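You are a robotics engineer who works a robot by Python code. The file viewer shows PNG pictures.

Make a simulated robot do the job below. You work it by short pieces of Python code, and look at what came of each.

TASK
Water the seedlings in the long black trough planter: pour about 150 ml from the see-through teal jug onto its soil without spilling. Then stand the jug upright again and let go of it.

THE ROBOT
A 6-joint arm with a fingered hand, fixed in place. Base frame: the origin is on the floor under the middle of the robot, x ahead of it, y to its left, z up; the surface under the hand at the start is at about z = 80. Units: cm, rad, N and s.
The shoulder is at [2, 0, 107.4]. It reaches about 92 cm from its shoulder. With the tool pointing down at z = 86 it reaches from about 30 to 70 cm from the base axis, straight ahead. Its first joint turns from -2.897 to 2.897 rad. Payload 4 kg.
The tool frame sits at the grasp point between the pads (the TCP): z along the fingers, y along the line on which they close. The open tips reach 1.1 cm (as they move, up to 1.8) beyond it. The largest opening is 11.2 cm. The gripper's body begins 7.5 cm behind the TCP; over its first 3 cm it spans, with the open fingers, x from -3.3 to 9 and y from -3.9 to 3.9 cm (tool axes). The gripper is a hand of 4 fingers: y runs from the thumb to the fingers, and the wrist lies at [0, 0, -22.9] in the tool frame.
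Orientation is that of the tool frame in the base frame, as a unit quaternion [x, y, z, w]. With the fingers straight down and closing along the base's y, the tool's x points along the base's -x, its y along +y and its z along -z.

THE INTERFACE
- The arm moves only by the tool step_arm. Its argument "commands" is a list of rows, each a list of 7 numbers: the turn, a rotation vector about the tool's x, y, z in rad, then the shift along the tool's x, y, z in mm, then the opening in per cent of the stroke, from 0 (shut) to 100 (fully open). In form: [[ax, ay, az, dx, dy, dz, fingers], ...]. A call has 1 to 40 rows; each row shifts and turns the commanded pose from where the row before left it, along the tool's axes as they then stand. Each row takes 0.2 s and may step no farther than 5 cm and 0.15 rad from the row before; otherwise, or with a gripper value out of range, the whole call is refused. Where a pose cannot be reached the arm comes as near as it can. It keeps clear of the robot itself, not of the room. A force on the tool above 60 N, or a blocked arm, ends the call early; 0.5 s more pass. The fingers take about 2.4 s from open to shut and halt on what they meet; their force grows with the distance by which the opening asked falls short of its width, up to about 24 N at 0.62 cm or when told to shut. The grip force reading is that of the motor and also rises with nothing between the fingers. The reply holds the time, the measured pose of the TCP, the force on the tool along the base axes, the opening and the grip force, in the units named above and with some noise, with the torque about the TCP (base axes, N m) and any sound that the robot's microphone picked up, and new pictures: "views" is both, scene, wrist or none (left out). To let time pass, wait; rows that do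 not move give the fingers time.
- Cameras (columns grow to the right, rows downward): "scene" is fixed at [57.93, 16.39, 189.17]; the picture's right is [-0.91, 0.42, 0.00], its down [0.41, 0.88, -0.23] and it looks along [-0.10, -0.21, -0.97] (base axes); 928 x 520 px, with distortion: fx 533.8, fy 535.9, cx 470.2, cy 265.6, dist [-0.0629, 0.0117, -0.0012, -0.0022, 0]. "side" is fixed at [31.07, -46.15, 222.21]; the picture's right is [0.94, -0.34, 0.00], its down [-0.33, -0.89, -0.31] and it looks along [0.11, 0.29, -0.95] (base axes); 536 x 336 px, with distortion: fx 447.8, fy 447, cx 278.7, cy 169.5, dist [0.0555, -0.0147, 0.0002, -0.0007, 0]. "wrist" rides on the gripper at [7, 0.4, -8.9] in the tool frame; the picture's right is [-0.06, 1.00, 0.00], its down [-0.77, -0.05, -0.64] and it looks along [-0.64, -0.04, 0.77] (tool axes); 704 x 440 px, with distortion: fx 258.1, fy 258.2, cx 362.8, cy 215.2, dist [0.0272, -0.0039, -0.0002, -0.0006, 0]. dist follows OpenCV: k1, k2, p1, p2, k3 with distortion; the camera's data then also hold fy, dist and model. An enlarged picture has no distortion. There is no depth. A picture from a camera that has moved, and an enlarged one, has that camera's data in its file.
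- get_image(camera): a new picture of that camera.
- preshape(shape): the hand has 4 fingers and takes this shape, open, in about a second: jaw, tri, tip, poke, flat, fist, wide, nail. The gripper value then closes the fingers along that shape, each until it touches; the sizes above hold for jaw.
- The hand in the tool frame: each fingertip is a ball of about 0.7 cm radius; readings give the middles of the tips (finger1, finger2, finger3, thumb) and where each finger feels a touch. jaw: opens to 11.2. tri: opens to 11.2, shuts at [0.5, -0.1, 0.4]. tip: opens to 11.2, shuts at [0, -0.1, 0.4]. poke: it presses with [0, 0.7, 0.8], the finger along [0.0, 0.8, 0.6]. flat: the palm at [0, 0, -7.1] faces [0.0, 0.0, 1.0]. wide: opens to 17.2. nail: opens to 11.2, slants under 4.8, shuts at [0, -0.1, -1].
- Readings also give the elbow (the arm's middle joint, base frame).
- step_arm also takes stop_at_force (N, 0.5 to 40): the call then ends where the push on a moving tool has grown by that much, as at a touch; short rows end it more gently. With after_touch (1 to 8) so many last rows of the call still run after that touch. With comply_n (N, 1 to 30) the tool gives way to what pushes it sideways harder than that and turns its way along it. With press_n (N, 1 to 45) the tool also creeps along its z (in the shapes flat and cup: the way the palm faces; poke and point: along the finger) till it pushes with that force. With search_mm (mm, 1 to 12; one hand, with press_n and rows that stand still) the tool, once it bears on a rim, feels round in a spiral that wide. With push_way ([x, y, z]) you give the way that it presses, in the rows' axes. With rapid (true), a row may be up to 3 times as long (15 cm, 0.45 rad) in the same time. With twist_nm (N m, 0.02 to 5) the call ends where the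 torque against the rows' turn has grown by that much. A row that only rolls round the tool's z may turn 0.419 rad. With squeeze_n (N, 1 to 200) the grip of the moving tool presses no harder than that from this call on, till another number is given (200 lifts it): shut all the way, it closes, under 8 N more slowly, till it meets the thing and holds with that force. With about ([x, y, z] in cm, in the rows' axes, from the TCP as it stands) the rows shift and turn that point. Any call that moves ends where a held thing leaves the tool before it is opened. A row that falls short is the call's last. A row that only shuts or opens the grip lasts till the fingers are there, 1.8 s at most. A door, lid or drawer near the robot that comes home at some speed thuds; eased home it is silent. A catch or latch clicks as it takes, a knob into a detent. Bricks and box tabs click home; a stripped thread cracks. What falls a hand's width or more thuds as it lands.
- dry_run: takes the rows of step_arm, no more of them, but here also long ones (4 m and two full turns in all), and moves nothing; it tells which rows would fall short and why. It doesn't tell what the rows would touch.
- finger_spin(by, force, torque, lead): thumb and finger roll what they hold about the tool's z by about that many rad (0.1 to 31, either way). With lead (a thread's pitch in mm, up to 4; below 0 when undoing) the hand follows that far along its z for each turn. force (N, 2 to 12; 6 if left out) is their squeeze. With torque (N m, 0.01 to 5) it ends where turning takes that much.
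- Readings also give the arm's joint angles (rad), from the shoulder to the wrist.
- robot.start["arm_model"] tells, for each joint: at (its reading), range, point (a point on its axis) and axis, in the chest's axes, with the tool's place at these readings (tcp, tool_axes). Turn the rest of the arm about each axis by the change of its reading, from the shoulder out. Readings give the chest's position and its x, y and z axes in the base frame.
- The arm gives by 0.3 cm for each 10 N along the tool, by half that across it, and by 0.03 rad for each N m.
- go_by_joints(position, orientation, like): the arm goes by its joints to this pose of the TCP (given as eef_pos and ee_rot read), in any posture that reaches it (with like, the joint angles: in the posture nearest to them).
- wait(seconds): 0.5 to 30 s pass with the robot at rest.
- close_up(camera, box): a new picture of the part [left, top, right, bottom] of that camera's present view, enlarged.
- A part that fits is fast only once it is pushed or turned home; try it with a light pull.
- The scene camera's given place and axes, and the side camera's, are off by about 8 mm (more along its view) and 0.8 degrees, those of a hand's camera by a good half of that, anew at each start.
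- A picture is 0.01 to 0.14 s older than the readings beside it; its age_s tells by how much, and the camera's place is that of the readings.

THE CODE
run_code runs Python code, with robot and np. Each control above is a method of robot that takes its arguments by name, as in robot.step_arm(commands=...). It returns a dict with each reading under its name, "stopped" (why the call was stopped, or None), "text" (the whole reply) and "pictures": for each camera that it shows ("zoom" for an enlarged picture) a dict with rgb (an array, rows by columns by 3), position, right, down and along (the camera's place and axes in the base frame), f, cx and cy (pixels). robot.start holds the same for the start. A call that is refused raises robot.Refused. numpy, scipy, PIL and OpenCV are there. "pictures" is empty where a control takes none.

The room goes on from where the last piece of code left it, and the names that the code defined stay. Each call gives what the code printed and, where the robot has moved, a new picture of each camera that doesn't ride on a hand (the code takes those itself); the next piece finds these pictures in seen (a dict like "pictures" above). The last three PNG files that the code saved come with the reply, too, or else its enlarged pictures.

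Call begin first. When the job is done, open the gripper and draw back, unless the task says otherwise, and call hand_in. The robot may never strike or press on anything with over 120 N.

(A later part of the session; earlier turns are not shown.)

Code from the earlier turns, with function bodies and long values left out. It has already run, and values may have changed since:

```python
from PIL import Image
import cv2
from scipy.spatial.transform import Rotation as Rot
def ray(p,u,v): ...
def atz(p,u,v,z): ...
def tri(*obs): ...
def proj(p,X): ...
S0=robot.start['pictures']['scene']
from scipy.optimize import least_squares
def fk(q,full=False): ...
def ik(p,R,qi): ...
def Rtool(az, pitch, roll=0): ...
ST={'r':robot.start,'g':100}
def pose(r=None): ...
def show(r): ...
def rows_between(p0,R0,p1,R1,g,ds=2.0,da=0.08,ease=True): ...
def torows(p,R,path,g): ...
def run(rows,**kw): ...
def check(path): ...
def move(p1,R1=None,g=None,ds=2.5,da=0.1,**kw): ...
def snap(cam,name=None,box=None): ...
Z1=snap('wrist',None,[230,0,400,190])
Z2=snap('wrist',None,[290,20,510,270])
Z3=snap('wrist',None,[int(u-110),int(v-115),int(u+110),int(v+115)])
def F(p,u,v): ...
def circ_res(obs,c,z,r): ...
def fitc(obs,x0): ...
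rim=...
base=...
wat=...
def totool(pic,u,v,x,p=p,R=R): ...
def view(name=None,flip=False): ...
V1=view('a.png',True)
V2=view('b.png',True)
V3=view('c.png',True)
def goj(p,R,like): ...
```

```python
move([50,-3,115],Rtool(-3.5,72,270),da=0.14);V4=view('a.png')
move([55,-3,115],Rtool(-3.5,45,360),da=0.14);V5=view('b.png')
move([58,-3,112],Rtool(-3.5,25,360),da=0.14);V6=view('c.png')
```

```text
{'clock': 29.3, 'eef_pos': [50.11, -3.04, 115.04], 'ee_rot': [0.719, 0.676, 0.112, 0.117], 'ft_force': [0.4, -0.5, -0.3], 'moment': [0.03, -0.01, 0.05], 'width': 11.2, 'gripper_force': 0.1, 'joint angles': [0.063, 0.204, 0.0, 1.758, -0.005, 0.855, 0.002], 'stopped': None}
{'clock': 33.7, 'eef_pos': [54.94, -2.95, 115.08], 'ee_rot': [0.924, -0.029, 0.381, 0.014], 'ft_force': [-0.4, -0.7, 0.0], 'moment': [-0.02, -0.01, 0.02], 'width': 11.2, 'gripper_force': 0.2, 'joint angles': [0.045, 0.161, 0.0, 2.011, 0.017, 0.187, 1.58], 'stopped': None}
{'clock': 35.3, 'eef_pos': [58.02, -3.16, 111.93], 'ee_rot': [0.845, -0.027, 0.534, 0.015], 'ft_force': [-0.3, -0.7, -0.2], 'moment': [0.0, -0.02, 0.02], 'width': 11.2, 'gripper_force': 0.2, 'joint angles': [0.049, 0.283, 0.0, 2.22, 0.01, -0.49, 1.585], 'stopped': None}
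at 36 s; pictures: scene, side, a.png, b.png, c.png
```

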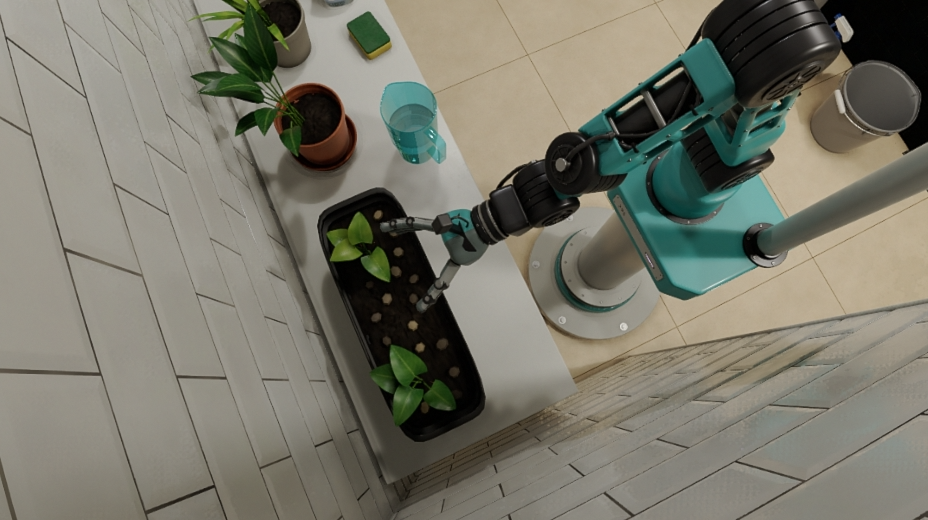

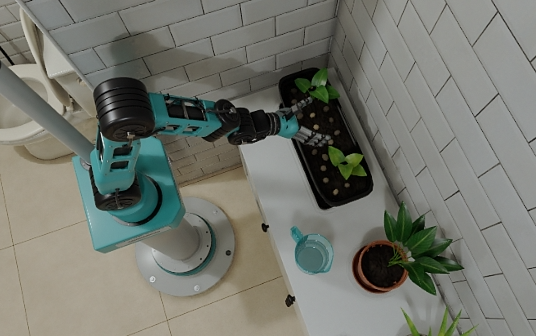

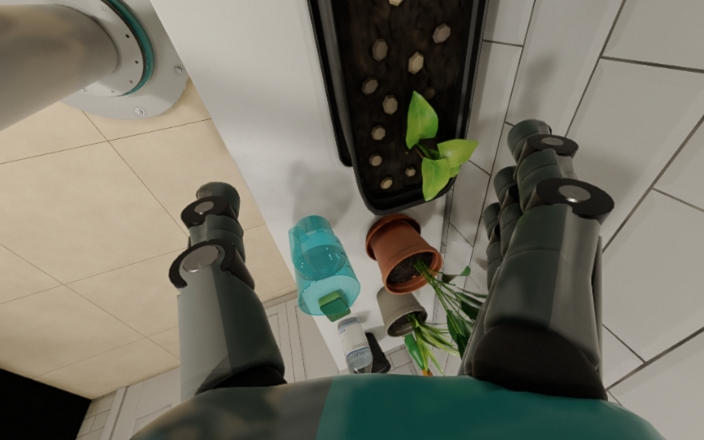

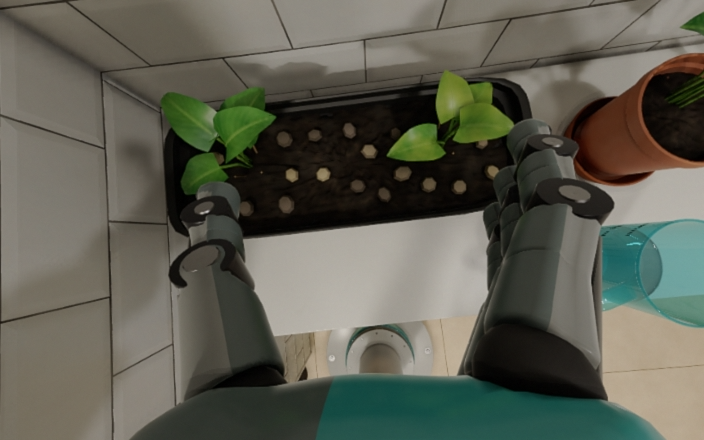

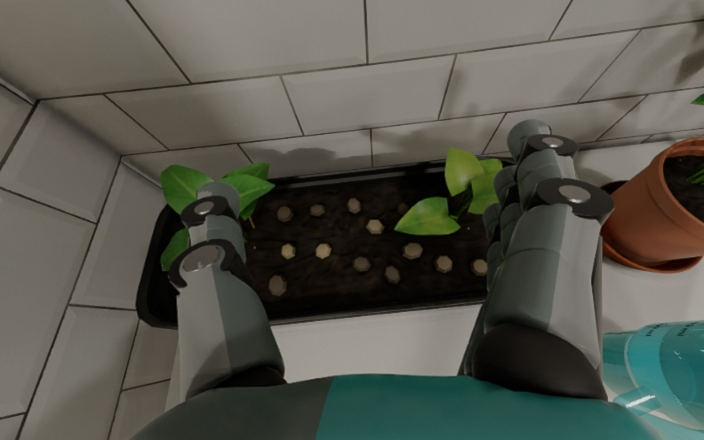

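```python
N=lambda p,u,v:(p,u,v)
tracks=[
 [F(V2,316,288),F(V3,264,282),N(V5,292,175),N(V6,288,251)],
 [F(V1,218,311),F(V2,346,289),F(V3,295,283),N(V5,323,174),N(V6,323,250)],
 [F(V1,268,292),F(V2,389,273),F(V3,342,263),N(V5,369,151),N(V6,375,226),N(V4,416,62)],
 [F(V1,296,306),F(V2,423,290),F(V3,374,287),N(V5,402,173),N(V6,412,250),N(V4,390,104)],
 [F(V1,320,314),F(V2,453,300),F(V3,401,300),N(V5,429,184),N(V6,443,263),N(V4,378,132)],
 [F(V1,350,314),F(V2,485,303),F(V3,432,304),N(V5,459,187),N(V6,480,267),N(V4,375,160)],
 [F(V1,380,302),F(V2,513,292),F(V3,463,291),N(V5,492,172),N(V4,386,183)],
 [F(V1,164,338),F(V2,307,312),F(V3,252,312),N(V5,286,204),N(V6,278,285)],
 [F(V1,255,279),F(V2,370,260),F(V3,324,243),N(V5,349,130),N(V6,353,205),N(V4,441,33)],
 [F(V1,278,282),F(V2,408,264),F(V3,359,267),N(V5,386,155),N(V6,394,229),N(V4,414,90)],
]
CAMp=np.array([7,0.4,-8.9])
def corr(p,x):
    Rc=np.stack([p['right'],p['down'],p['along']],1)
    q=dict(p);q['position']=np.array(p['position'])+Rc@x[:3]
    Rn=Rc@Rot.from_rotvec(x[3:]).as_matrix();q['right'],q['down'],q['along']=Rn.T
    return q
def res(x):
    out=[]
    for t in tracks:
        ob=[(corr(p,x),u,v) for p,u,v in t];X,_=tri(*ob)
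        for p,u,v in ob: out+=list(proj(p,X)[0]-[u,v])
    return np.r_[out,x[:3]/0.5,x[3:]/0.008]
print('before',np.sqrt(np.mean(res(np.zeros(6))[:-6]**2)))
s=least_squares(res,np.zeros(6),loss='soft_l1');XC=s.x;print(XC,np.sqrt(np.mean(s.fun[:-6]**2)))
print('sd',np.sqrt(np.diag(np.linalg.inv(s.jac.T@s.jac))))
cw=lambda p:corr(p,XC)
CO=lambda obs:[(cw(p),u,v) for p,u,v in obs]
for t in tracks: print(tri(*CO(t)))
print('rim',fitc(CO(rim),[46,-35,99,5]));print('base',fitc(CO(base),[46,-35,80,3.8]));print('water',fitc(CO(wat),[46,-35,92,4.8]))
print('spout',tri(*CO([F(Z1,412,30),F(Z2,495,41)])))
print('h top',tri(*CO([F(Z1,258,262),F(Z3,180,102)])))
p3,R3=None,None
for n,(u,v),x in [('th j1',(200,259),1.0),('th j2',(204,208),0.85),('th tip',(217,195),0.0),('f j1',(576,192),2.9),('f j2',(552,141),2.7),('f tip',(528,135),1.9)]:
    print(n,totool(cw(V6),u,v,x,*pose()))
```

```text
before 3.480178651343012
[ 0.026  0.249  0.451 -0.014 -0.     0.006] 0.5296248516980829
sd [0.148 0.26  0.132 0.008 0.004 0.003]
(array([62.322,  6.534, 92.456]), [0.17, 0.17, 0.05, 0.06])
(array([62.007,  2.459, 92.23 ]), [0.02, 0.12, 0.13, 0.05, 0.04])
(array([64.252, -3.969, 92.479]), [0.11, 0.07, 0.08, 0.05, 0.09, 0.06])
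(array([60.8  , -7.897, 92.401]), [0.01, 0.13, 0.15, 0.06, 0.04, 0.04])
(array([ 58.917, -11.091,  92.373]), [0.1, 0.04, 0.17, 0.1, 0.05, 0.02])
(array([ 58.078, -14.865,  92.498]), [0.04, 0.11, 0.13, 0.04, 0.05, 0.06])
(array([ 59.467, -19.284,  92.498]), [0.09, 0.04, 0.12, 0.09, 0.07])
(array([58.554,  7.641, 92.462]), [0.05, 0.14, 0.13, 0.09, 0.14])
(array([67.382, -1.662, 92.492]), [0.01, 0.02, 0.06, 0.06, 0.1, 0.08])
(array([62.417, -5.872, 95.672]), [0.1, 0.15, 0.13, 0.11, 0.07, 0.02])
rim (array([ 46.051, -34.43 ,  97.824,   5.34 ]), array([0.011, 0.017, 0.042, 0.052, 0.03 , 0.03 , 0.082, 0.065, 0.049, 0.039, 0.05 , 0.059, 0.081, 0.031, 0.022, 0.11 ]))
base (array([ 46.203, -34.427,  80.058,   4.001]), array([0.087, 0.017, 0.138, 0.053, 0.052, 0.013, 0.007, 0.128, 0.068, 0.079, 0.029]))
water (array([ 46.207, -34.424,  90.162,   4.867]), array([0.012, 0.078, 0.055, 0.065, 0.035, 0.023, 0.159, 0.089, 0.046, 0.102, 0.021, 0.082, 0.008]))
spout (array([ 47.952, -40.45 ,  97.784]), [0.01, 0.01])
h top (array([ 43.5  , -25.706,  96.256]), [0.04, 0.04])
th j1 [ 1.    -4.463 -3.993]
th j2 [ 0.85  -5.621 -1.449]
th tip [ 0.    -6.398  0.572]
f j1 [ 2.9    4.64  -4.342]
f j2 [ 2.7    5.687 -1.652]
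f tip [1.9   6.309 0.502]
at 36 s; pictures: none, as the robot has not moved
```

```python
r=robot.preshape(shape='wide');ST['r']=r;print(r['width'],r['fingertips'])
ims=[]
for g in (100,80,70,60):
    r=robot.step_arm(commands=[[0,0,0,0,0,0,g]]*3);ST['r']=r;print(g,r['width'],r['fingertips'],r['gripper_force'])
    p,R=pose();u,v=proj(S0,p+R@[0,0,-4])[0]
    z=snap('scene',None,[int(u-70),int(v-75),int(u+70),int(v+75)])
    w=snap('wrist')
    ims.append((z['rgb'],w['rgb']))
Image.fromarray(np.vstack([np.hstack([ims[0][0],ims[1][0]]),np.hstack([ims[2][0],ims[3][0]])])).save('a.png')
Image.fromarray(np.vstack([np.hstack([ims[0][1],ims[1][1]]),np.hstack([ims[2][1],ims[3][1]])])).save('b.png')
ST['g']=60
print(r['text'])
```

```text
17.2 [[1.91, 9.11, -1.54], [-0.03, 9.06, -1.45], [-1.89, 9.13, -1.45], [-0.05, -9.17, -1.95]]
100 17.2 [[1.95, 9.33, -1.88], [0.0, 9.37, -1.84], [-1.88, 9.33, -1.85], [-0.02, -9.3, -1.97]] 0.0
80 13.86 [[1.92, 7.6, -0.36], [-0.02, 7.61, -0.44], [-1.91, 7.6, -0.36], [-0.08, -7.66, -0.51]] 0.0
70 11.87 [[1.93, 6.69, 0.17], [0.02, 6.65, 0.19], [-1.94, 6.67, 0.18], [0.02, -6.94, 0.0]] 0.1
60 10.21 [[1.88, 5.9, 0.43], [0.05, 5.89, 0.44], [-1.94, 5.87, 0.4], [0.03, -6.05, 0.27]] 0.0
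clock: 42.9
eef_pos: [58.01, -3.14, 111.97]
ee_rot: [0.845, -0.027, 0.534, 0.015]
ft_force: [0.4, -0.2, 0.6]
mean force: [0.02, -0.17, -0.08]
moment: [0.01, 0.0, -0.02]
width: 10.21
gripper_force: 0.0
shape: wide
fingertips: [[1.88, 5.9, 0.43], [0.05, 5.89, 0.44], [-1.94, 5.87, 0.4], [0.03, -6.05, 0.27]]
joint angles: [0.049, 0.283, 0.0, 2.22, 0.012, -0.49, 1.585]
elbow: [16.5, -0.64, 143.76]
joints allow a turn about the tool's z of: [1.396, -4.538]
chest position: [-0.0, 0.11, 107.36]
chest axes: [[1.0, 0.0, 0.0], [0.0, 1.0, 0.0], [0.0, 0.0, 1.0]]
at 43 s; pictures: scene, side, a.png, b.png
```

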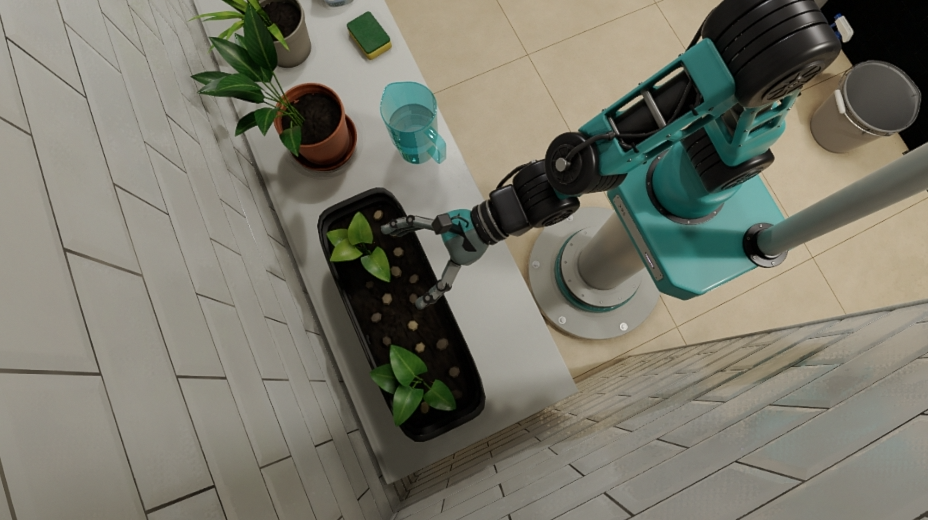

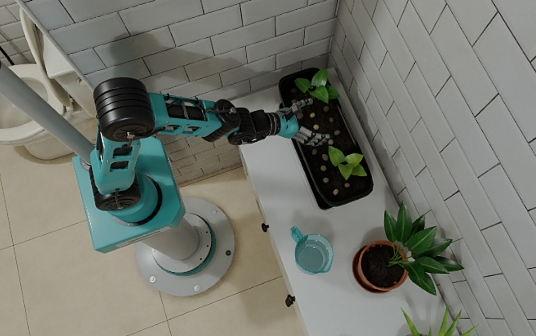

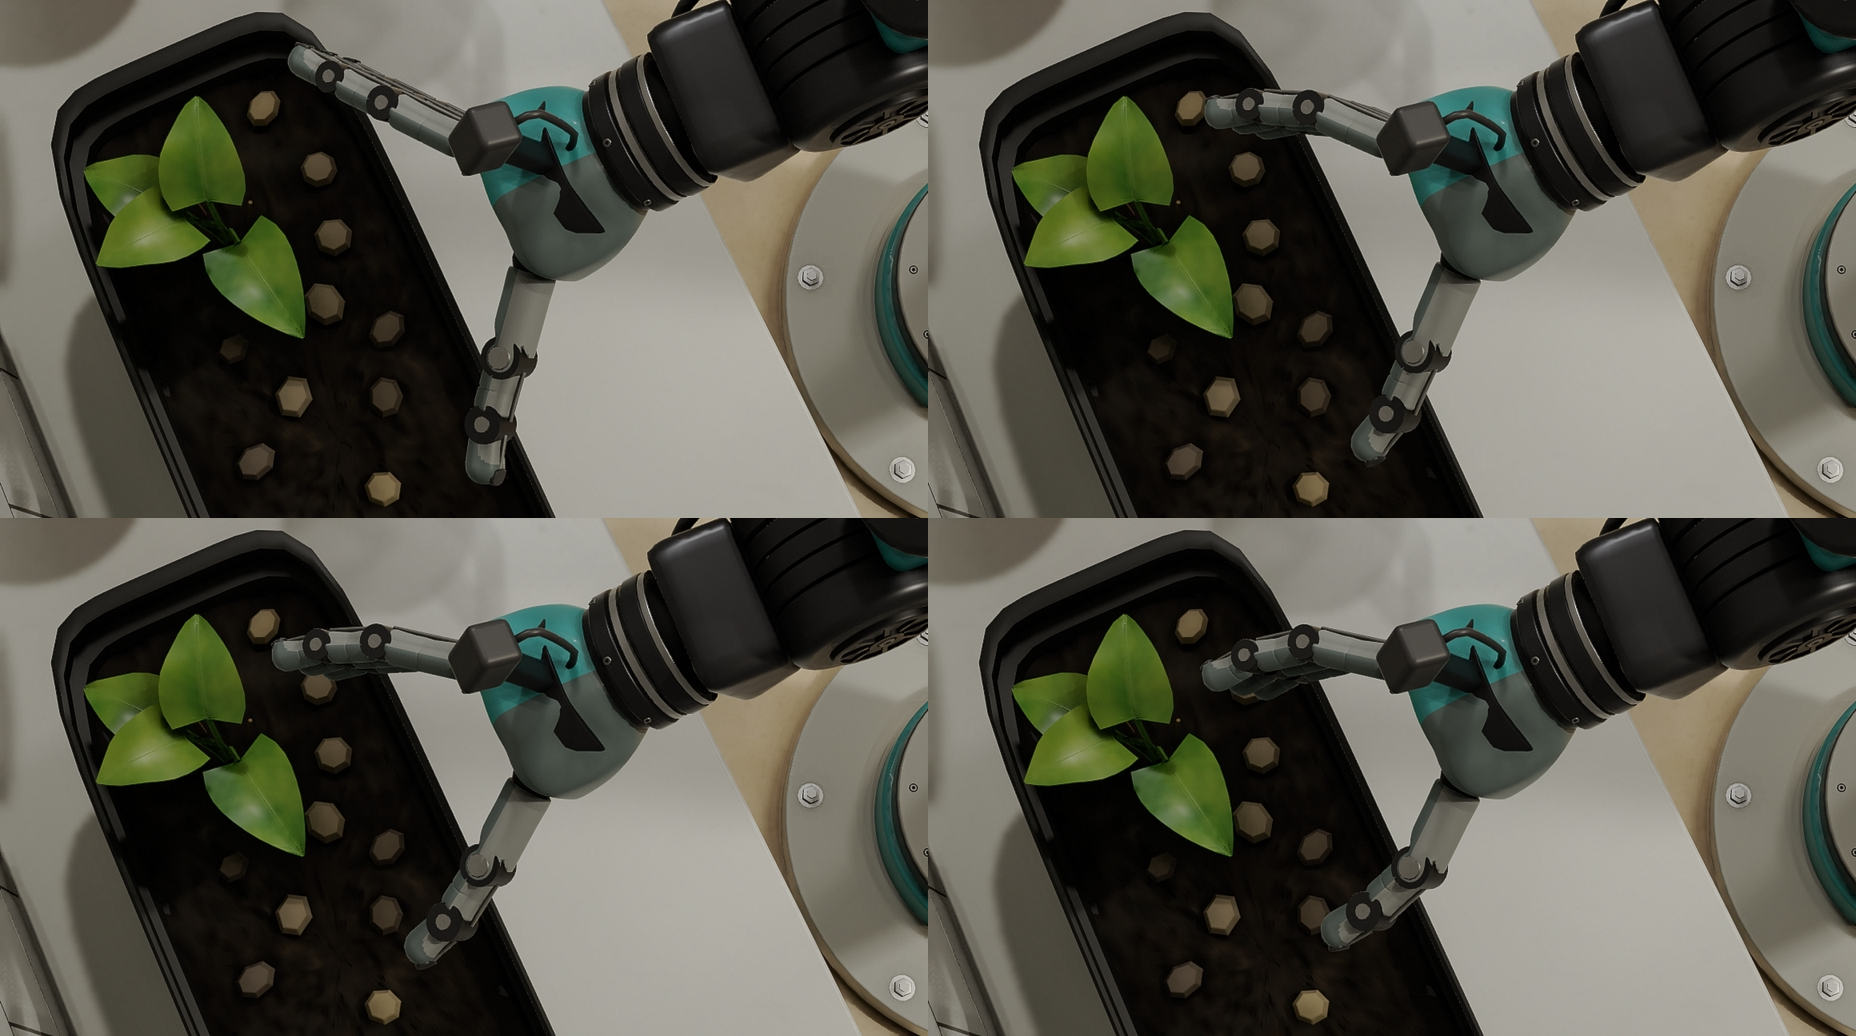

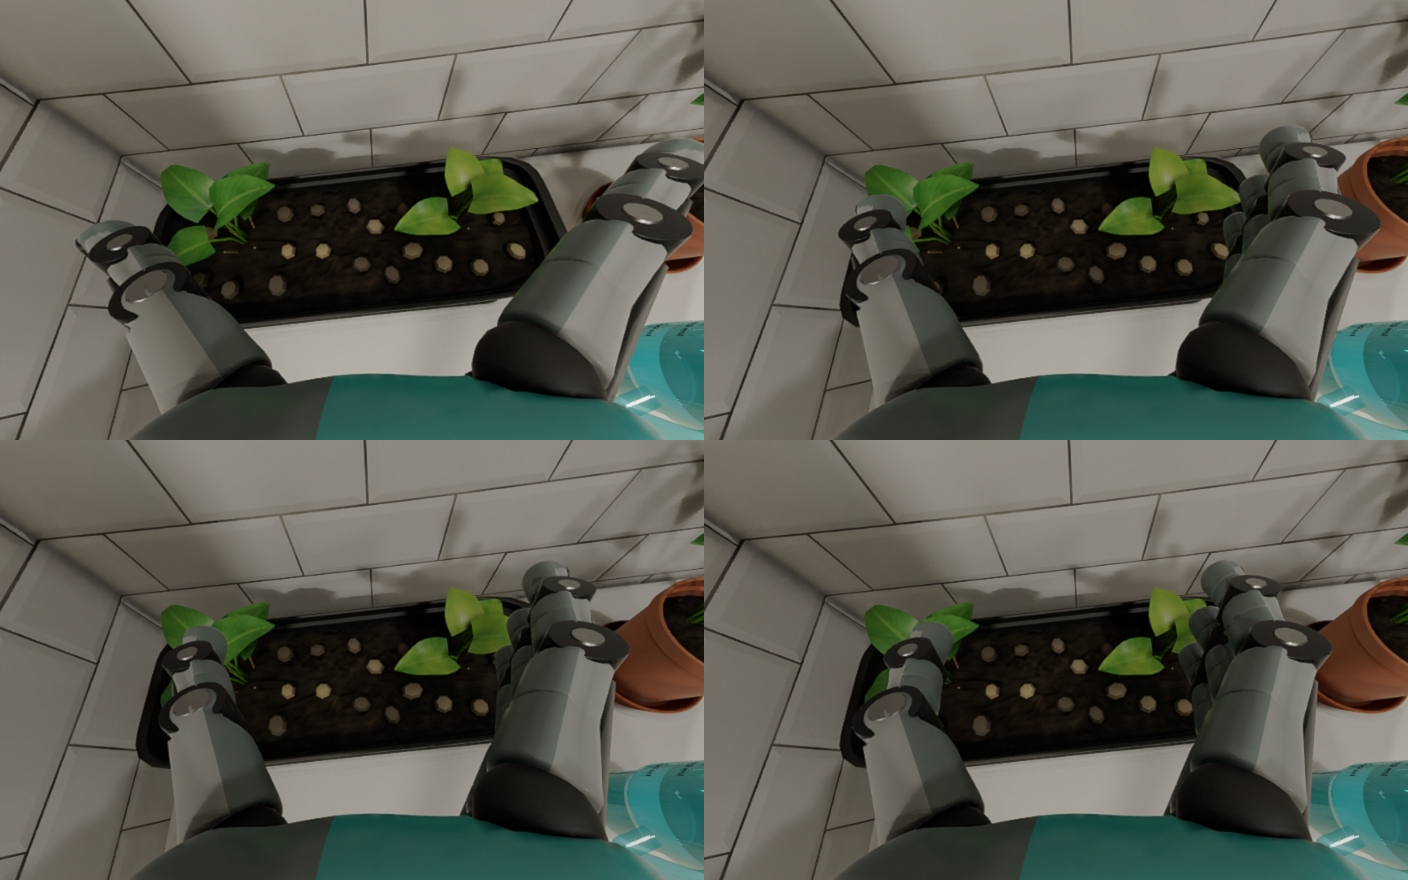

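```python
def az_(ob,z): return atz(cw(ob[0]),ob[1],ob[2],z)
for z in (93,94,95,96):
    print(z,'near outer V6',az_(N(V6,275,323),z),az_(N(V6,480,304),z),'V5',az_(N(V5,250,236),z),az_(N(V5,480,210),z))
    print('    V3',az_(F(V3,200,346),z),az_(F(V3,450,330),z),'V1',az_(F(V1,60,371),z),az_(F(V1,360,320),z),'V2',az_(F(V2,240,333),z),az_(F(V2,500,316),z))
    print('    far V6',az_(N(V6,280,180),z),az_(N(V6,440,161),z),'V1',az_(F(V1,215,259),z),az_(F(V1,310,249),z), 'V2',az_(F(V2,320,238),z),az_(F(V2,430,232),z))
print('leaf tip R',tri(*CO([F(V1,279,282),F(V2,408,264),F(V3,359,267),N(V5,386,155),N(V6,394,229),N(V4,414,90)])))
print('leaf tip L',tri(*CO([F(V2,321,219),F(V3,261,222),N(V5,276,117),N(V6,275,185)])))
print('leaf tip L near',tri(*CO([F(V1,61,317),F(V2,215,286),N(V5,184,194)])))
print('leaf tip R end',tri(*CO([F(V1,373,247),N(V5,514,123),N(V4,427,201)])))
print('leaf tip L end',tri(*CO([F(V2,239,215),N(V5,163,94),N(V6,162,167)])))
print('stem R',tri(*CO([F(V1,336,290),F(V3,411,262),N(V5,445,142)])))
print('stem L',tri(*CO([F(V2,279,283),F(V3,222,270),N(V5,248,167)])))
z=snap('wrist','a.png',[130,130,580,340])
```

```text
93 near outer V6 [54.524  7.474 93.   ] [ 54.282 -13.593  93.   ] V5 [54.969 12.539 93.   ] [ 54.853 -16.819  93.   ]
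    V3 [55.08  12.765 93.   ] [ 54.887 -16.178  93.   ] V1 [55.891 16.306 93.   ] [ 56.516 -15.793  93.   ] V2 [56.014 15.253 93.   ] [ 55.742 -15.1    93.   ]
    far V6 [71.879  7.623 93.   ] [ 71.954 -13.383  93.   ] V1 [73.257  5.58  93.   ] [ 73.107 -10.439  93.   ] V2 [73.155  6.059 93.   ] [ 72.997 -13.075  93.   ]
94 near outer V6 [54.464  7.096 94.   ] [ 54.231 -13.231  94.   ] V5 [54.922 12.059 94.   ] [ 54.81  -16.405  94.   ]
    V3 [54.953 12.297 94.   ] [ 54.766 -15.762  94.   ] V1 [55.084 15.265 94.   ] [ 55.685 -15.6    94.   ] V2 [55.317 14.847 94.   ] [ 55.056 -14.366  94.   ]
    far V6 [71.209  7.239 94.   ] [ 71.281 -13.028  94.   ] V1 [71.782  4.951 94.   ] [ 71.637 -10.451  94.   ] V2 [71.816  5.999 94.   ] [ 71.663 -12.417  94.   ]
95 near outer V6 [54.404  6.717 95.   ] [ 54.179 -12.869  95.   ] V5 [54.875 11.579 95.   ] [ 54.766 -15.992  95.   ]
    V3 [54.825 11.829 95.   ] [ 54.644 -15.347  95.   ] V1 [54.276 14.224 95.   ] [ 54.853 -15.406  95.   ] V2 [54.621 14.441 95.   ] [ 54.37  -13.632  95.   ]
    far V6 [70.539  6.856 95.   ] [ 70.609 -12.673  95.   ] V1 [70.306  4.322 95.   ] [ 70.168 -10.464  95.   ] V2 [70.476  5.939 95.   ] [ 70.329 -11.759  95.   ]
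96 near outer V6 [54.345  6.339 96.   ] [ 54.128 -12.506  96.   ] V5 [54.828 11.099 96.   ] [ 54.723 -15.578  96.   ]
    V3 [54.698 11.361 96.   ] [ 54.523 -14.931  96.   ] V1 [53.468 13.183 96.   ] [ 54.021 -15.213  96.   ] V2 [53.925 14.036 96.   ] [ 53.684 -12.897  96.   ]
    far V6 [69.869  6.472 96.   ] [ 69.936 -12.319  96.   ] V1 [68.831  3.694 96.   ] [ 68.698 -10.477  96.   ] V2 [69.136  5.879 96.   ] [ 68.995 -11.1    96.   ]
leaf tip R (array([62.459, -5.905, 95.595]), [0.11, 0.17, 0.12, 0.11, 0.08, 0.02])
leaf tip L (array([ 66.123,   5.1  , 101.12 ]), [0.36, 0.16, 0.09, 0.18])
leaf tip L near (array([60.886, 18.689, 95.728]), [0.24, 0.17, 0.13])
leaf tip R end (array([ 62.771, -18.96 ,  99.33 ]), [0.09, 0.27, 0.29])
leaf tip L end (array([70.578, 17.331, 99.897]), [0.12, 0.21, 0.14])
stem R (array([ 64.505, -14.071,  90.953]), [0.28, 0.08, 0.33])
stem L (array([64.263, 12.201, 92.2  ]), [0.21, 0.12, 0.2])
at 43 s; pictures: a.png
```

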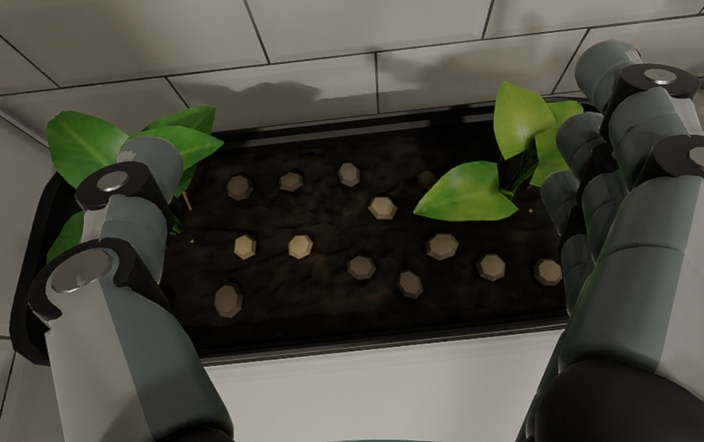

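```python
JB=np.array([46.1,-34.43,80.0]);JAZ=-73.3
LIP=np.array([6.3,0,17.8])
def Rj(phi,th): return Rot.from_euler('ZY',[phi,th],degrees=True).as_matrix()
def jr(h): return np.interp(h,[0,4.3,6,17.8],[4.0,4.35,5.0,5.35])
JP=np.array([[jr(h)*np.cos(a),jr(h)*np.sin(a),h] for h in np.linspace(0,17.8,19) for a in np.linspace(0,2*np.pi,36,endpoint=False)]+[LIP]+[[-9.4,y,h] for y in(-1,1) for h in np.linspace(6.3,16.5,6)])
HP=[]  # spheres in tool frame
for x in (-1.9,0,1.9):
    for y,z in ((5.9,.4),(5.7,-1.6),(5.3,-2.9),(4.9,-4.2),(3.9,-5.8),(2.9,-7.3)): HP.append([x,y,z,1.0])
for y,z in ((5.9,.4),(5.7,-1.6),(4.9,-4.2),(2.9,-7.3)): HP.append([0,-y,z,1.0])
HP+=[[0,0,-10,4.2],[0,0,-14,3.8],[0,0,-18,4.5],[0,0,-22.9,6],[7.5,.4,-9.5,2.2],[-5.5,0,-10,2]]
HP=np.array(HP)
def boxd(P,lo,hi): return np.linalg.norm(np.maximum(np.maximum(lo-P,P-hi),0),axis=1)
OBS={'trough':([54.5,-25,80],[70.8,21.5,94.9]),'leafL':([61,5,94],[71,18,102]),'leafL2':([58.5,11,94],[64,19,98]),'leafR':([60,-19.5,94],[70,-10,100.5]),'leafR2':([60,-12,94],[65,-5.8,97.5]),'counter':([37.3,-100,0],[80,27,80]),'wall':([30,26,0],[90,40,250]),'pot':([57,-47,80],[75,-29,96])}
def clear(pj,RJ,G):
    pt=pj+RJ@G[0];Rt=RJ@G[1]
    P=pj+JP@RJ.T;H=pt+HP[:,:3]@Rt.T
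    return {k:round(float(min(boxd(P,np.array(lo),np.array(hi)).min(),(boxd(H,np.array(lo),np.array(hi))-HP[:,3]).min())),1) for k,(lo,hi) in OBS.items()}
def grasp(pitch,hg,c=0): 
    Rg=Rtool(90,pitch);return (np.array([0,0,hg])-c*Rg[:,2],Rg)
for pitch in (12,):
  G=grasp(pitch,9.5)
  for phi in (-75,-60,-50,-40,-30):
    q=[0.4,1,0,2,-1,0,0.3]
    for th in (30,45,52,58,65):
        RJ=Rj(phi,th)
        for z in np.arange(97,116,0.25):
            pj=np.array([60.5,1.5,z])-RJ@LIP;cl=clear(pj,RJ,G)
            if min(cl.values())>=1.2: break
        q,e=ik(pj+RJ@G[0],RJ@G[1],q)
        print(pitch,phi,th,'lipz',z,q,round(e,2),min(cl,key=cl.get),pj+RJ@G[0])
```

```text
12 -75 30 lipz 115.75 [ 0.062  0.454  0.     2.292 -0.676 -0.857  1.476] 0.0 leafL [ 58.014  10.779 111.712]
12 -75 45 lipz 111.75 [ 0.104  0.543  0.     2.307 -0.898 -0.898  1.508] 0.0 leafL [ 57.828  11.472 110.336]
12 -75 52 lipz 109.25 [ 0.131  0.616  0.     2.316 -1.053 -0.92   1.46 ] 0.0 leafL [ 57.803  11.564 109.104]
12 -75 58 lipz 107.5 [ 0.152  0.669  0.     2.32  -1.171 -0.925  1.434] 0.0 leafL [ 57.814  11.524 108.444]
12 -75 65 lipz 106.25 [ 0.172  0.704  0.     2.319 -1.265 -0.915  1.458] 0.0 leafL [ 57.864  11.338 108.452]
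12 -60 30 lipz 111.25 [ 0.303  0.676  0.     2.303 -1.239 -0.581  0.855] 0.0 leafL2 [ 55.697   9.819 107.212]
12 -60 45 lipz 107.0 [ 0.315  0.768  0.     2.305 -1.352 -0.562  0.972] 0.0 trough [ 55.338  10.441 105.586]
12 -60 52 lipz 105.0 [ 0.323  0.813  0.     2.3   -1.402 -0.548  1.031] 0.0 leafL [ 55.29   10.523 104.854]
12 -60 58 lipz 104.25 [ 0.33   0.821  0.     2.291 -1.425 -0.531  1.121] 0.0 leafL [ 55.311  10.487 105.194]
12 -60 65 lipz 103.25 [ 0.339  0.836  0.     2.279 -1.455 -0.512  1.223] 0.0 leafL [ 55.408  10.32  105.452]
12 -50 30 lipz 110.25 [ 0.399  0.735  0.     2.233 -1.317 -0.322  0.781] 0.0 trough [ 54.325   8.859 106.212]
12 -50 45 lipz 105.0 [ 0.406  0.844  0.     2.228 -1.394 -0.302  0.917] 0.0 trough [ 53.864   9.408 103.586]
12 -50 52 lipz 103.5 [ 0.411  0.869  0.     2.217 -1.42  -0.286  1.014] 0.0 leafL [ 53.803   9.482 103.354]
12 -50 58 lipz 103.25 [ 0.415  0.862  0.     2.206 -1.435 -0.268  1.13 ] 0.0 leafL [ 53.83    9.449 104.194]
12 -50 65 lipz 102.75 [ 0.421  0.862  0.     2.189 -1.456 -0.251  1.259] 0.0 leafL [ 53.953   9.302 104.952]
12 -40 30 lipz 108.75 [ 0.468  0.809  0.     2.119 -1.367 -0.081  0.766] 0.0 trough [ 53.141   7.675 104.712]
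12 -40 45 lipz 104.25 [ 0.471  0.887  0.     2.107 -1.413 -0.054  0.954] 0.0 trough [ 52.592   8.136 102.836]
12 -40 52 lipz 103.25 [ 0.474  0.898  0.     2.093 -1.435 -0.038  1.075] 0.0 trough [ 52.518   8.197 103.104]
12 -40 58 lipz 102.5 [ 0.476  0.906  0.     2.078 -1.455 -0.026  1.183] 0.0 leafL [ 52.551   8.17  103.444]
12 -40 65 lipz 102.25 [ 0.477  0.893  0.     2.06  -1.466 -0.014  1.334] 0.37 leafL [ 52.698   8.047 104.452]
12 -30 30 lipz 106.5 [ 0.512  0.909  0.     1.964 -1.42   0.137  0.783] 0.0 trough [ 52.181   6.303 102.462]
12 -30 45 lipz 104.0 [ 0.513  0.935  0.     1.947 -1.462  0.171  1.037] 0.0 trough [ 51.559   6.662 102.586]
12 -30 52 lipz 102.75 [ 0.511  0.938  0.     1.944 -1.466  0.177  1.156] 0.56 trough [ 51.477   6.71  102.604]
12 -30 58 lipz 102.0 [ 0.508  0.931  0.     1.944 -1.466  0.18   1.266] 1.22 leafL [ 51.513   6.689 102.944]
12 -30 65 lipz 102.0 [ 0.504  0.903  0.     1.943 -1.466  0.179  1.414] 2.14 leafL [ 51.68    6.592 104.202]
at 43 s; pictures: none, as the robot has not moved
```

```python
r=robot.wait(seconds=1);print(r['text']);print(r.keys())
for s in (1,1,1,1,3,3,3,8,8):
    r=robot.wait(seconds=s);print(s,r.get('mean force'),r['ft_force'],r['moment'])
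ST['r']=r
def grasp(pitch,hg,c=0,daz=0): 
    Rg=Rtool(90+daz,pitch);return (np.array([0,0,hg])-c*Rg[:,2],Rg)
for pitch,daz in ((12,0),(10,-5),(12,-8),(10,-10)):
  G=grasp(pitch,9.5,0,daz)
  RJ=Rj(JAZ,0)
  for back in (0,6,13):
    q,e=ik(JB+RJ@G[0]-back*(RJ@G[1])[:,2],RJ@G[1],[1.2,1.1,0,1.7,-1.2,0,0.3]);print('grasp',pitch,daz,back,q,round(e,2))
  for phi in (-55,-45):
    q=[0.4,1,0,2,-1,0,0.3]
    for th in (45,52,58,65):
        RJ=Rj(phi,th)
        for z in np.arange(97,116,0.25):
            pj=np.array([60.3,0,z])-RJ@LIP;cl=clear(pj,RJ,G)
            if min(cl.values())>=1.2: break
        q,e=ik(pj+RJ@G[0],RJ@G[1],q)
        print(pitch,phi,th,'lipz',z,q,round(e,2),min(cl,key=cl.get),pj+RJ@G[0])
```

```text
clock: 43.9
eef_pos: [58.01, -3.14, 111.97]
ee_rot: [0.845, -0.027, 0.534, 0.015]
ft_force: [0.2, -0.9, 1.4]
mean force: [-0.19, 0.04, 0.11]
moment: [0.0, -0.01, -0.03]
width: 10.31
gripper_force: 0.1
shape: wide
fingertips: [[1.92, 5.84, 0.32], [-0.07, 5.81, 0.33], [-1.92, 5.84, 0.39], [0.03, -6.05, 0.27]]
joint angles: [0.049, 0.283, 0.0, 2.22, 0.012, -0.49, 1.585]
elbow: [16.5, -0.64, 143.76]
chest position: [-0.0, 0.11, 107.36]
chest axes: [[1.0, 0.0, 0.0], [0.0, 1.0, 0.0], [0.0, 0.0, 1.0]]
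dict_keys(['stopped', 'text', 'clock', 'eef_pos', 'ee_rot', 'ft_force', 'mean force', 'moment', 'width', 'gripper_force', 'shape', 'fingertips', 'joint angles', 'elbow', 'chest position', 'chest axes', 'pictures'])
1 [0.02, 0.04, 0.2] [-0.9, -1.0, -0.7] [0.04, -0.02, 0.03]
1 [-0.01, -0.03, -0.04] [-0.7, 0.8, 0.9] [-0.01, -0.01, -0.02]
1 [0.01, -0.39, 0.14] [0.2, -0.3, 0.2] [-0.02, -0.01, 0.0]
1 [-0.11, -0.22, 0.18] [-0.3, 0.3, 0.8] [-0.03, 0.03, 0.01]
3 [0.07, 0.01, -0.02] [-0.9, -0.1, 0.2] [0.02, 0.01, 0.01]
3 [-0.1, -0.07, -0.01] [0.3, 0.0, 0.1] [0.02, -0.03, 0.0]
3 [0.06, 0.05, 0.05] [0.6, 0.6, 0.0] [0.04, 0.0, 0.0]
8 [0.02, 0.0, -0.04] [0.0, 0.4, -0.2] [-0.01, 0.01, -0.01]
8 [0.05, -0.06, -0.04] [0.3, -0.6, -0.6] [-0.01, -0.03, 0.0]
grasp 12 0 0 [ 1.227  1.222  0.     1.724 -1.355 -0.01   0.202] 0.0
grasp 12 0 6 [ 1.357  1.188  0.     1.781 -1.376  0.11   0.154] 0.0
grasp 12 0 13 [ 1.507  1.157  0.     1.799 -1.401  0.259  0.139] 0.0
12 -55 45 lipz 106.25 [ 0.405  0.801  0.     2.27  -1.381 -0.389  0.935] 0.0 trough [ 54.379   8.457 104.836]
12 -55 52 lipz 104.0 [ 0.411  0.85   0.     2.261 -1.42  -0.375  1.003] 0.0 leafL [ 54.324   8.535 103.854]
12 -55 58 lipz 103.25 [ 0.416  0.857  0.     2.25  -1.44  -0.359  1.101] 0.0 leafL [ 54.348   8.501 104.194]
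12 -55 65 lipz 102.75 [ 0.423  0.856  0.     2.235 -1.459 -0.34   1.227] 0.0 leafL [ 54.458   8.343 104.952]
12 -45 45 lipz 104.25 [ 0.479  0.876  0.     2.163 -1.406 -0.139  0.922] 0.0 trough [ 53.      7.3   102.836]
12 -45 52 lipz 103.25 [ 0.482  0.887  0.     2.151 -1.428 -0.122  1.04 ] 0.0 trough [ 52.933   7.367 103.104]
12 -45 58 lipz 102.5 [ 0.485  0.895  0.     2.137 -1.447 -0.108  1.145] 0.0 leafL [ 52.962   7.338 103.444]
12 -45 65 lipz 102.0 [ 0.489  0.893  0.     2.117 -1.466 -0.093  1.283] 0.09 leafL [ 53.098   7.202 104.202]
grasp 10 -5 0 [ 1.227  1.231  0.     1.802 -1.381 -0.117  0.132] 0.0
grasp 10 -5 6 [ 1.364  1.199  0.     1.882 -1.396  0.008  0.059] 0.0
grasp 10 -5 13 [ 1.526  1.166  0.     1.93  -1.401  0.165  0.018] 0.0
10 -55 45 lipz 106.25 [ 0.374  0.757  0.     2.329 -1.329 -0.5    0.966] 0.0 trough [ 54.379   8.457 104.836]
10 -55 52 lipz 104.0 [ 0.382  0.8    0.     2.319 -1.361 -0.479  1.041] 0.0 leafL [ 54.324   8.535 103.854]
10 -55 58 lipz 103.25 [ 0.39   0.8    0.     2.306 -1.368 -0.453  1.151] 0.0 leafL [ 54.348   8.501 104.194]
10 -55 65 lipz 102.75 [ 0.4    0.791  0.     2.286 -1.375 -0.42   1.292] 0.0 leafL [ 54.458   8.343 104.952]
10 -45 45 lipz 104.0 [ 0.464  0.841  0.     2.24  -1.365 -0.242  0.909] 0.0 trough [ 53.      7.3   102.586]
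10 -45 52 lipz 103.0 [ 0.467  0.843  0.     2.225 -1.374 -0.215  1.038] 0.0 trough [ 52.933   7.367 102.854]
10 -45 58 lipz 102.5 [ 0.472  0.838  0.     2.208 -1.382 -0.19   1.16 ] 0.0 leafL [ 52.962   7.338 103.444]
10 -45 65 lipz 102.0 [ 0.477  0.832  0.     2.183 -1.395 -0.162  1.306] 0.0 leafL [ 53.098   7.202 104.202]
grasp 12 -8 0 [ 1.218  1.198  0.     1.867 -1.343 -0.18   0.118] 0.0
grasp 12 -8 6 [ 1.357  1.16   0.     1.963 -1.36  -0.057  0.031] 0.0
grasp 12 -8 13 [ 1.525  1.118  0.     2.03  -1.359  0.102 -0.029] 0.0
12 -55 45 lipz 106.25 [ 0.356  0.695  0.     2.323 -1.218 -0.494  1.09 ] 0.0 trough [ 54.379   8.457 104.836]
12 -55 52 lipz 104.0 [ 0.368  0.738  0.     2.31  -1.254 -0.467  1.163] 0.0 leafL [ 54.324   8.535 103.854]
12 -55 58 lipz 103.25 [ 0.378  0.74   0.     2.293 -1.266 -0.431  1.27 ] 0.0 leafL [ 54.348   8.501 104.194]
12 -55 65 lipz 102.75 [ 0.391  0.736  0.     2.268 -1.279 -0.388  1.406] 0.0 leafL [ 54.458   8.343 104.952]
12 -45 45 lipz 104.0 [ 0.45   0.787  0.     2.244 -1.287 -0.245  0.988] 0.0 trough [ 53.      7.3   102.586]
12 -45 52 lipz 103.0 [ 0.456  0.79   0.     2.223 -1.298 -0.207  1.119] 0.0 trough [ 52.933   7.367 102.854]
12 -45 58 lipz 102.5 [ 0.461  0.787  0.     2.2   -1.309 -0.173  1.241] 0.0 leafL [ 52.962   7.338 103.444]
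12 -45 65 lipz 102.0 [ 0.469  0.786  0.     2.169 -1.326 -0.135  1.387] 0.0 leafL [ 53.098   7.202 104.202]
grasp 10 -10 0 [ 1.219  1.221  0.     1.887 -1.384 -0.225  0.075] 0.0
grasp 10 -10 6 [ 1.361  1.189  0.     1.992 -1.399 -0.098 -0.023] 0.0
grasp 10 -10 13 [ 1.535  1.152  0.     2.068 -1.39   0.066 -0.092] 0.0
10 -55 45 lipz 106.25 [ 0.337  0.686  0.     2.354 -1.208 -0.567  1.088] 0.0 trough [ 54.379   8.457 104.836]
10 -55 52 lipz 104.0 [ 0.349  0.725  0.     2.342 -1.239 -0.536  1.166] 0.0 leafL [ 54.324   8.535 103.854]
10 -55 58 lipz 103.25 [ 0.36   0.722  0.     2.324 -1.242 -0.496  1.28 ] 0.0 leafL [ 54.348   8.501 104.194]
10 -55 65 lipz 102.75 [ 0.374  0.712  0.     2.298 -1.246 -0.446  1.424] 0.0 leafL [ 54.458   8.343 104.952]
10 -45 45 lipz 104.0 [ 0.44   0.779  0.     2.285 -1.285 -0.312  0.966] 0.0 trough [ 53.      7.3   102.586]
10 -45 52 lipz 103.0 [ 0.446  0.777  0.     2.264 -1.287 -0.271  1.105] 0.0 trough [ 52.933   7.367 102.854]
10 -45 58 lipz 102.5 [ 0.452  0.768  0.     2.241 -1.29  -0.233  1.233] 0.0 leafL [ 52.962   7.338 103.444]
10 -45 65 lipz 102.0 [ 0.459  0.761  0.     2.209 -1.298 -0.189  1.385] 0.0 leafL [ 53.098   7.202 104.202]
at 73 s; pictures: scene, side
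```

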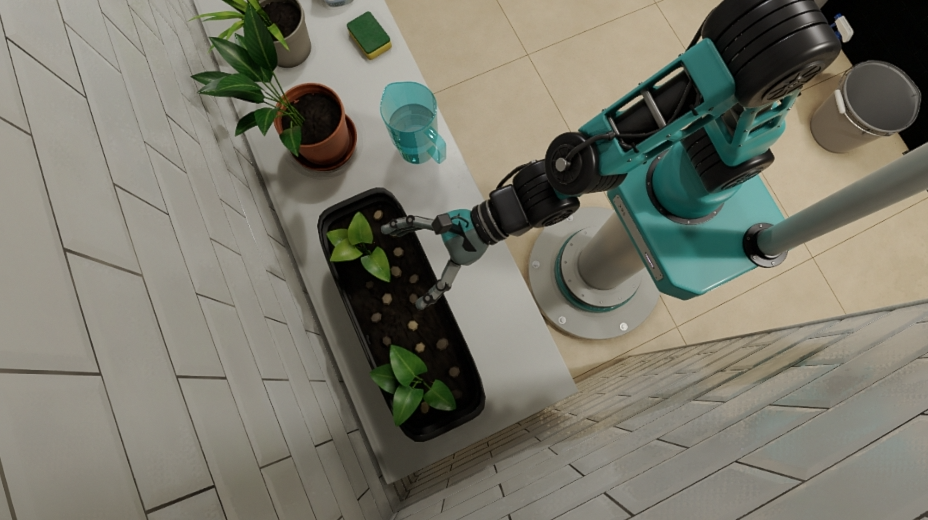

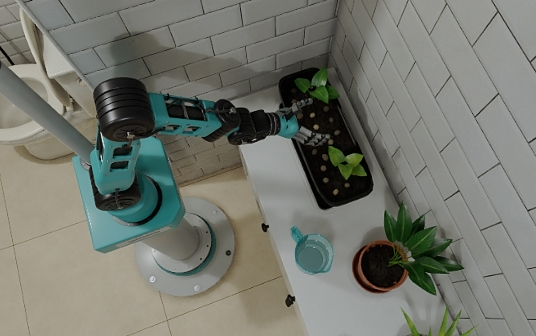

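```python
G=grasp(11,10.5,0,-6);RJ0=Rj(JAZ,0)
PG=JB+RJ0@G[0];RG_=RJ0@G[1];print(PG,RG_)
move([48,-22,112],Rtool(-8,25),g=73)
move([34,-36,108],Rtool(8,20))
move(PG-13*RG_[:,2],RG_)
w=view('a.png')
print(ST['r']['fingertips'])
```

```text
[ 46.1  -34.43  90.5 ] [[ 0.187  0.186  0.965]
 [ 0.035 -0.983  0.182]
 [ 0.982  0.    -0.191]]
{'clock': 75.8, 'eef_pos': [47.9, -21.79, 111.77], 'ee_rot': [0.84, -0.059, 0.538, 0.038], 'ft_force': [0.5, -0.4, -0.6], 'moment': [-0.04, -0.01, 0.02], 'width': 12.45, 'gripper_force': 0.0, 'joint angles': [0.787, 0.257, 0.0, 2.349, -0.644, -0.424, 0.965], 'stopped': None}
{'clock': 78.8, 'eef_pos': [34.1, -36.24, 107.92], 'ee_rot': [0.818, 0.057, 0.571, -0.042], 'ft_force': [0.3, -0.1, -0.2], 'moment': [-0.01, 0.01, 0.04], 'width': 12.45, 'gripper_force': 0.0, 'joint angles': [1.485, 0.634, 0.0, 2.066, -1.272, 0.194, 0.405], 'stopped': None}
{'clock': 81.0, 'eef_pos': [33.64, -36.54, 92.95], 'ee_rot': [0.768, 0.071, 0.634, -0.057], 'ft_force': [-0.1, -0.2, -0.2], 'moment': [0.01, -0.01, 0.03], 'width': 12.45, 'gripper_force': 0.0, 'joint angles': [1.524, 1.119, 0.0, 1.991, -1.384, 0.138, 0.003], 'stopped': None}
[[1.83, 7.0, -0.03], [0.04, 6.87, -0.09], [-1.89, 6.95, -0.04], [-0.02, -7.1, -0.07]]
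at 82 s; pictures: scene, side, a.png
```

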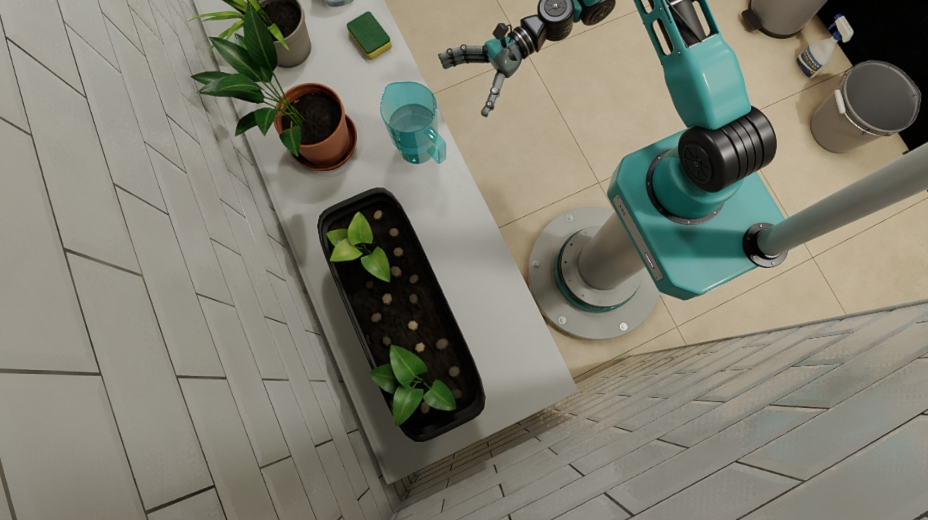

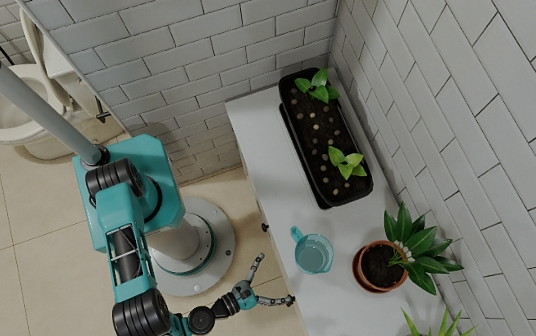

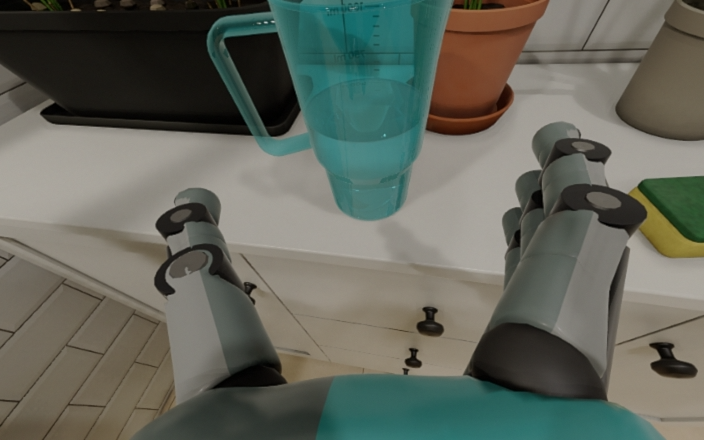

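```python
def overlay(pic,pj,RJ,name,scale=2,extra=None,cal=True):
    im=cv2.resize(pic['rgb'],None,fx=scale,fy=scale,interpolation=cv2.INTER_CUBIC).copy()
    pc=cw(pic) if cal else pic
    P=[[jr(h)*np.cos(a),jr(h)*np.sin(a),h] for h in (0,6,17.8) for a in np.linspace(0,2*np.pi,48,endpoint=False)]+[LIP]+[[-9.4,0,h] for h in np.linspace(7,16,6)]
    P=pj+np.array(P)@RJ.T
    if extra is not None: P=np.vstack([P,extra])
    P=P[(P-pc['position'])@pc['along']>0.5]
    for u,v in proj(pc,P):
        if abs(u)<3000 and abs(v)<3000: cv2.circle(im,(int((u+.5)*scale),int((v+.5)*scale)),2,(255,0,0),-1)
    Image.fromarray(im).save(name)
overlay(w,JB,RJ0,'a.png')
def inplane(pic,u,v,yy=0):
    o,d=ray(cw(pic),u,v);o=RJ0.T@(o-JB);d=RJ0.T@d;return o+d*(yy-o[1])/d[1]
for n,(u,v) in dict(in_top=(220,40),in_mid=(243,88),in_bot=(268,137),low_top=(295,137),out_mid=(231,92),low_bot=(275,155)).items(): print(n,inplane(w,u,v))
for n,(u,v) in dict(in_top=(189,125),in_mid=(197,220),in_bot=(208,280),low_top=(225,289),low_top2=(280,279),out_mid=(181,220)).items(): print(n,inplane(*F(Z3,u,v)))
move(PG-7*RG_[:,2],RG_,ds=1.0)
w=view();overlay(w,JB,RJ0,'b.png')
```

```text
in_top [-8.847  0.    15.533]
in_mid [-8.719  0.    12.547]
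in_bot [-8.411  0.     8.39 ]
low_top [-6.198  0.     8.066]
out_mid [-9.66   0.    12.368]
low_bot [-8.454  0.     6.488]
in_top [-8.827  0.    15.261]
in_mid [-8.741  0.    11.191]
in_bot [-8.429  0.     8.526]
low_top [-7.709  0.     8.044]
low_top2 [-5.188  0.     8.22 ]
out_mid [-9.418  0.    11.244]
{'clock': 83.6, 'eef_pos': [39.41, -35.79, 91.9], 'ee_rot': [0.767, 0.074, 0.635, -0.06], 'ft_force': [1.0, 0.2, -0.8], 'moment': [-0.01, 0.04, -0.02], 'width': 12.45, 'gripper_force': 0.1, 'joint angles': [1.384, 1.154, 0.0, 1.93, -1.382, 0.014, 0.054], 'stopped': None}
at 84 s; pictures: scene, side, a.png, b.png
```

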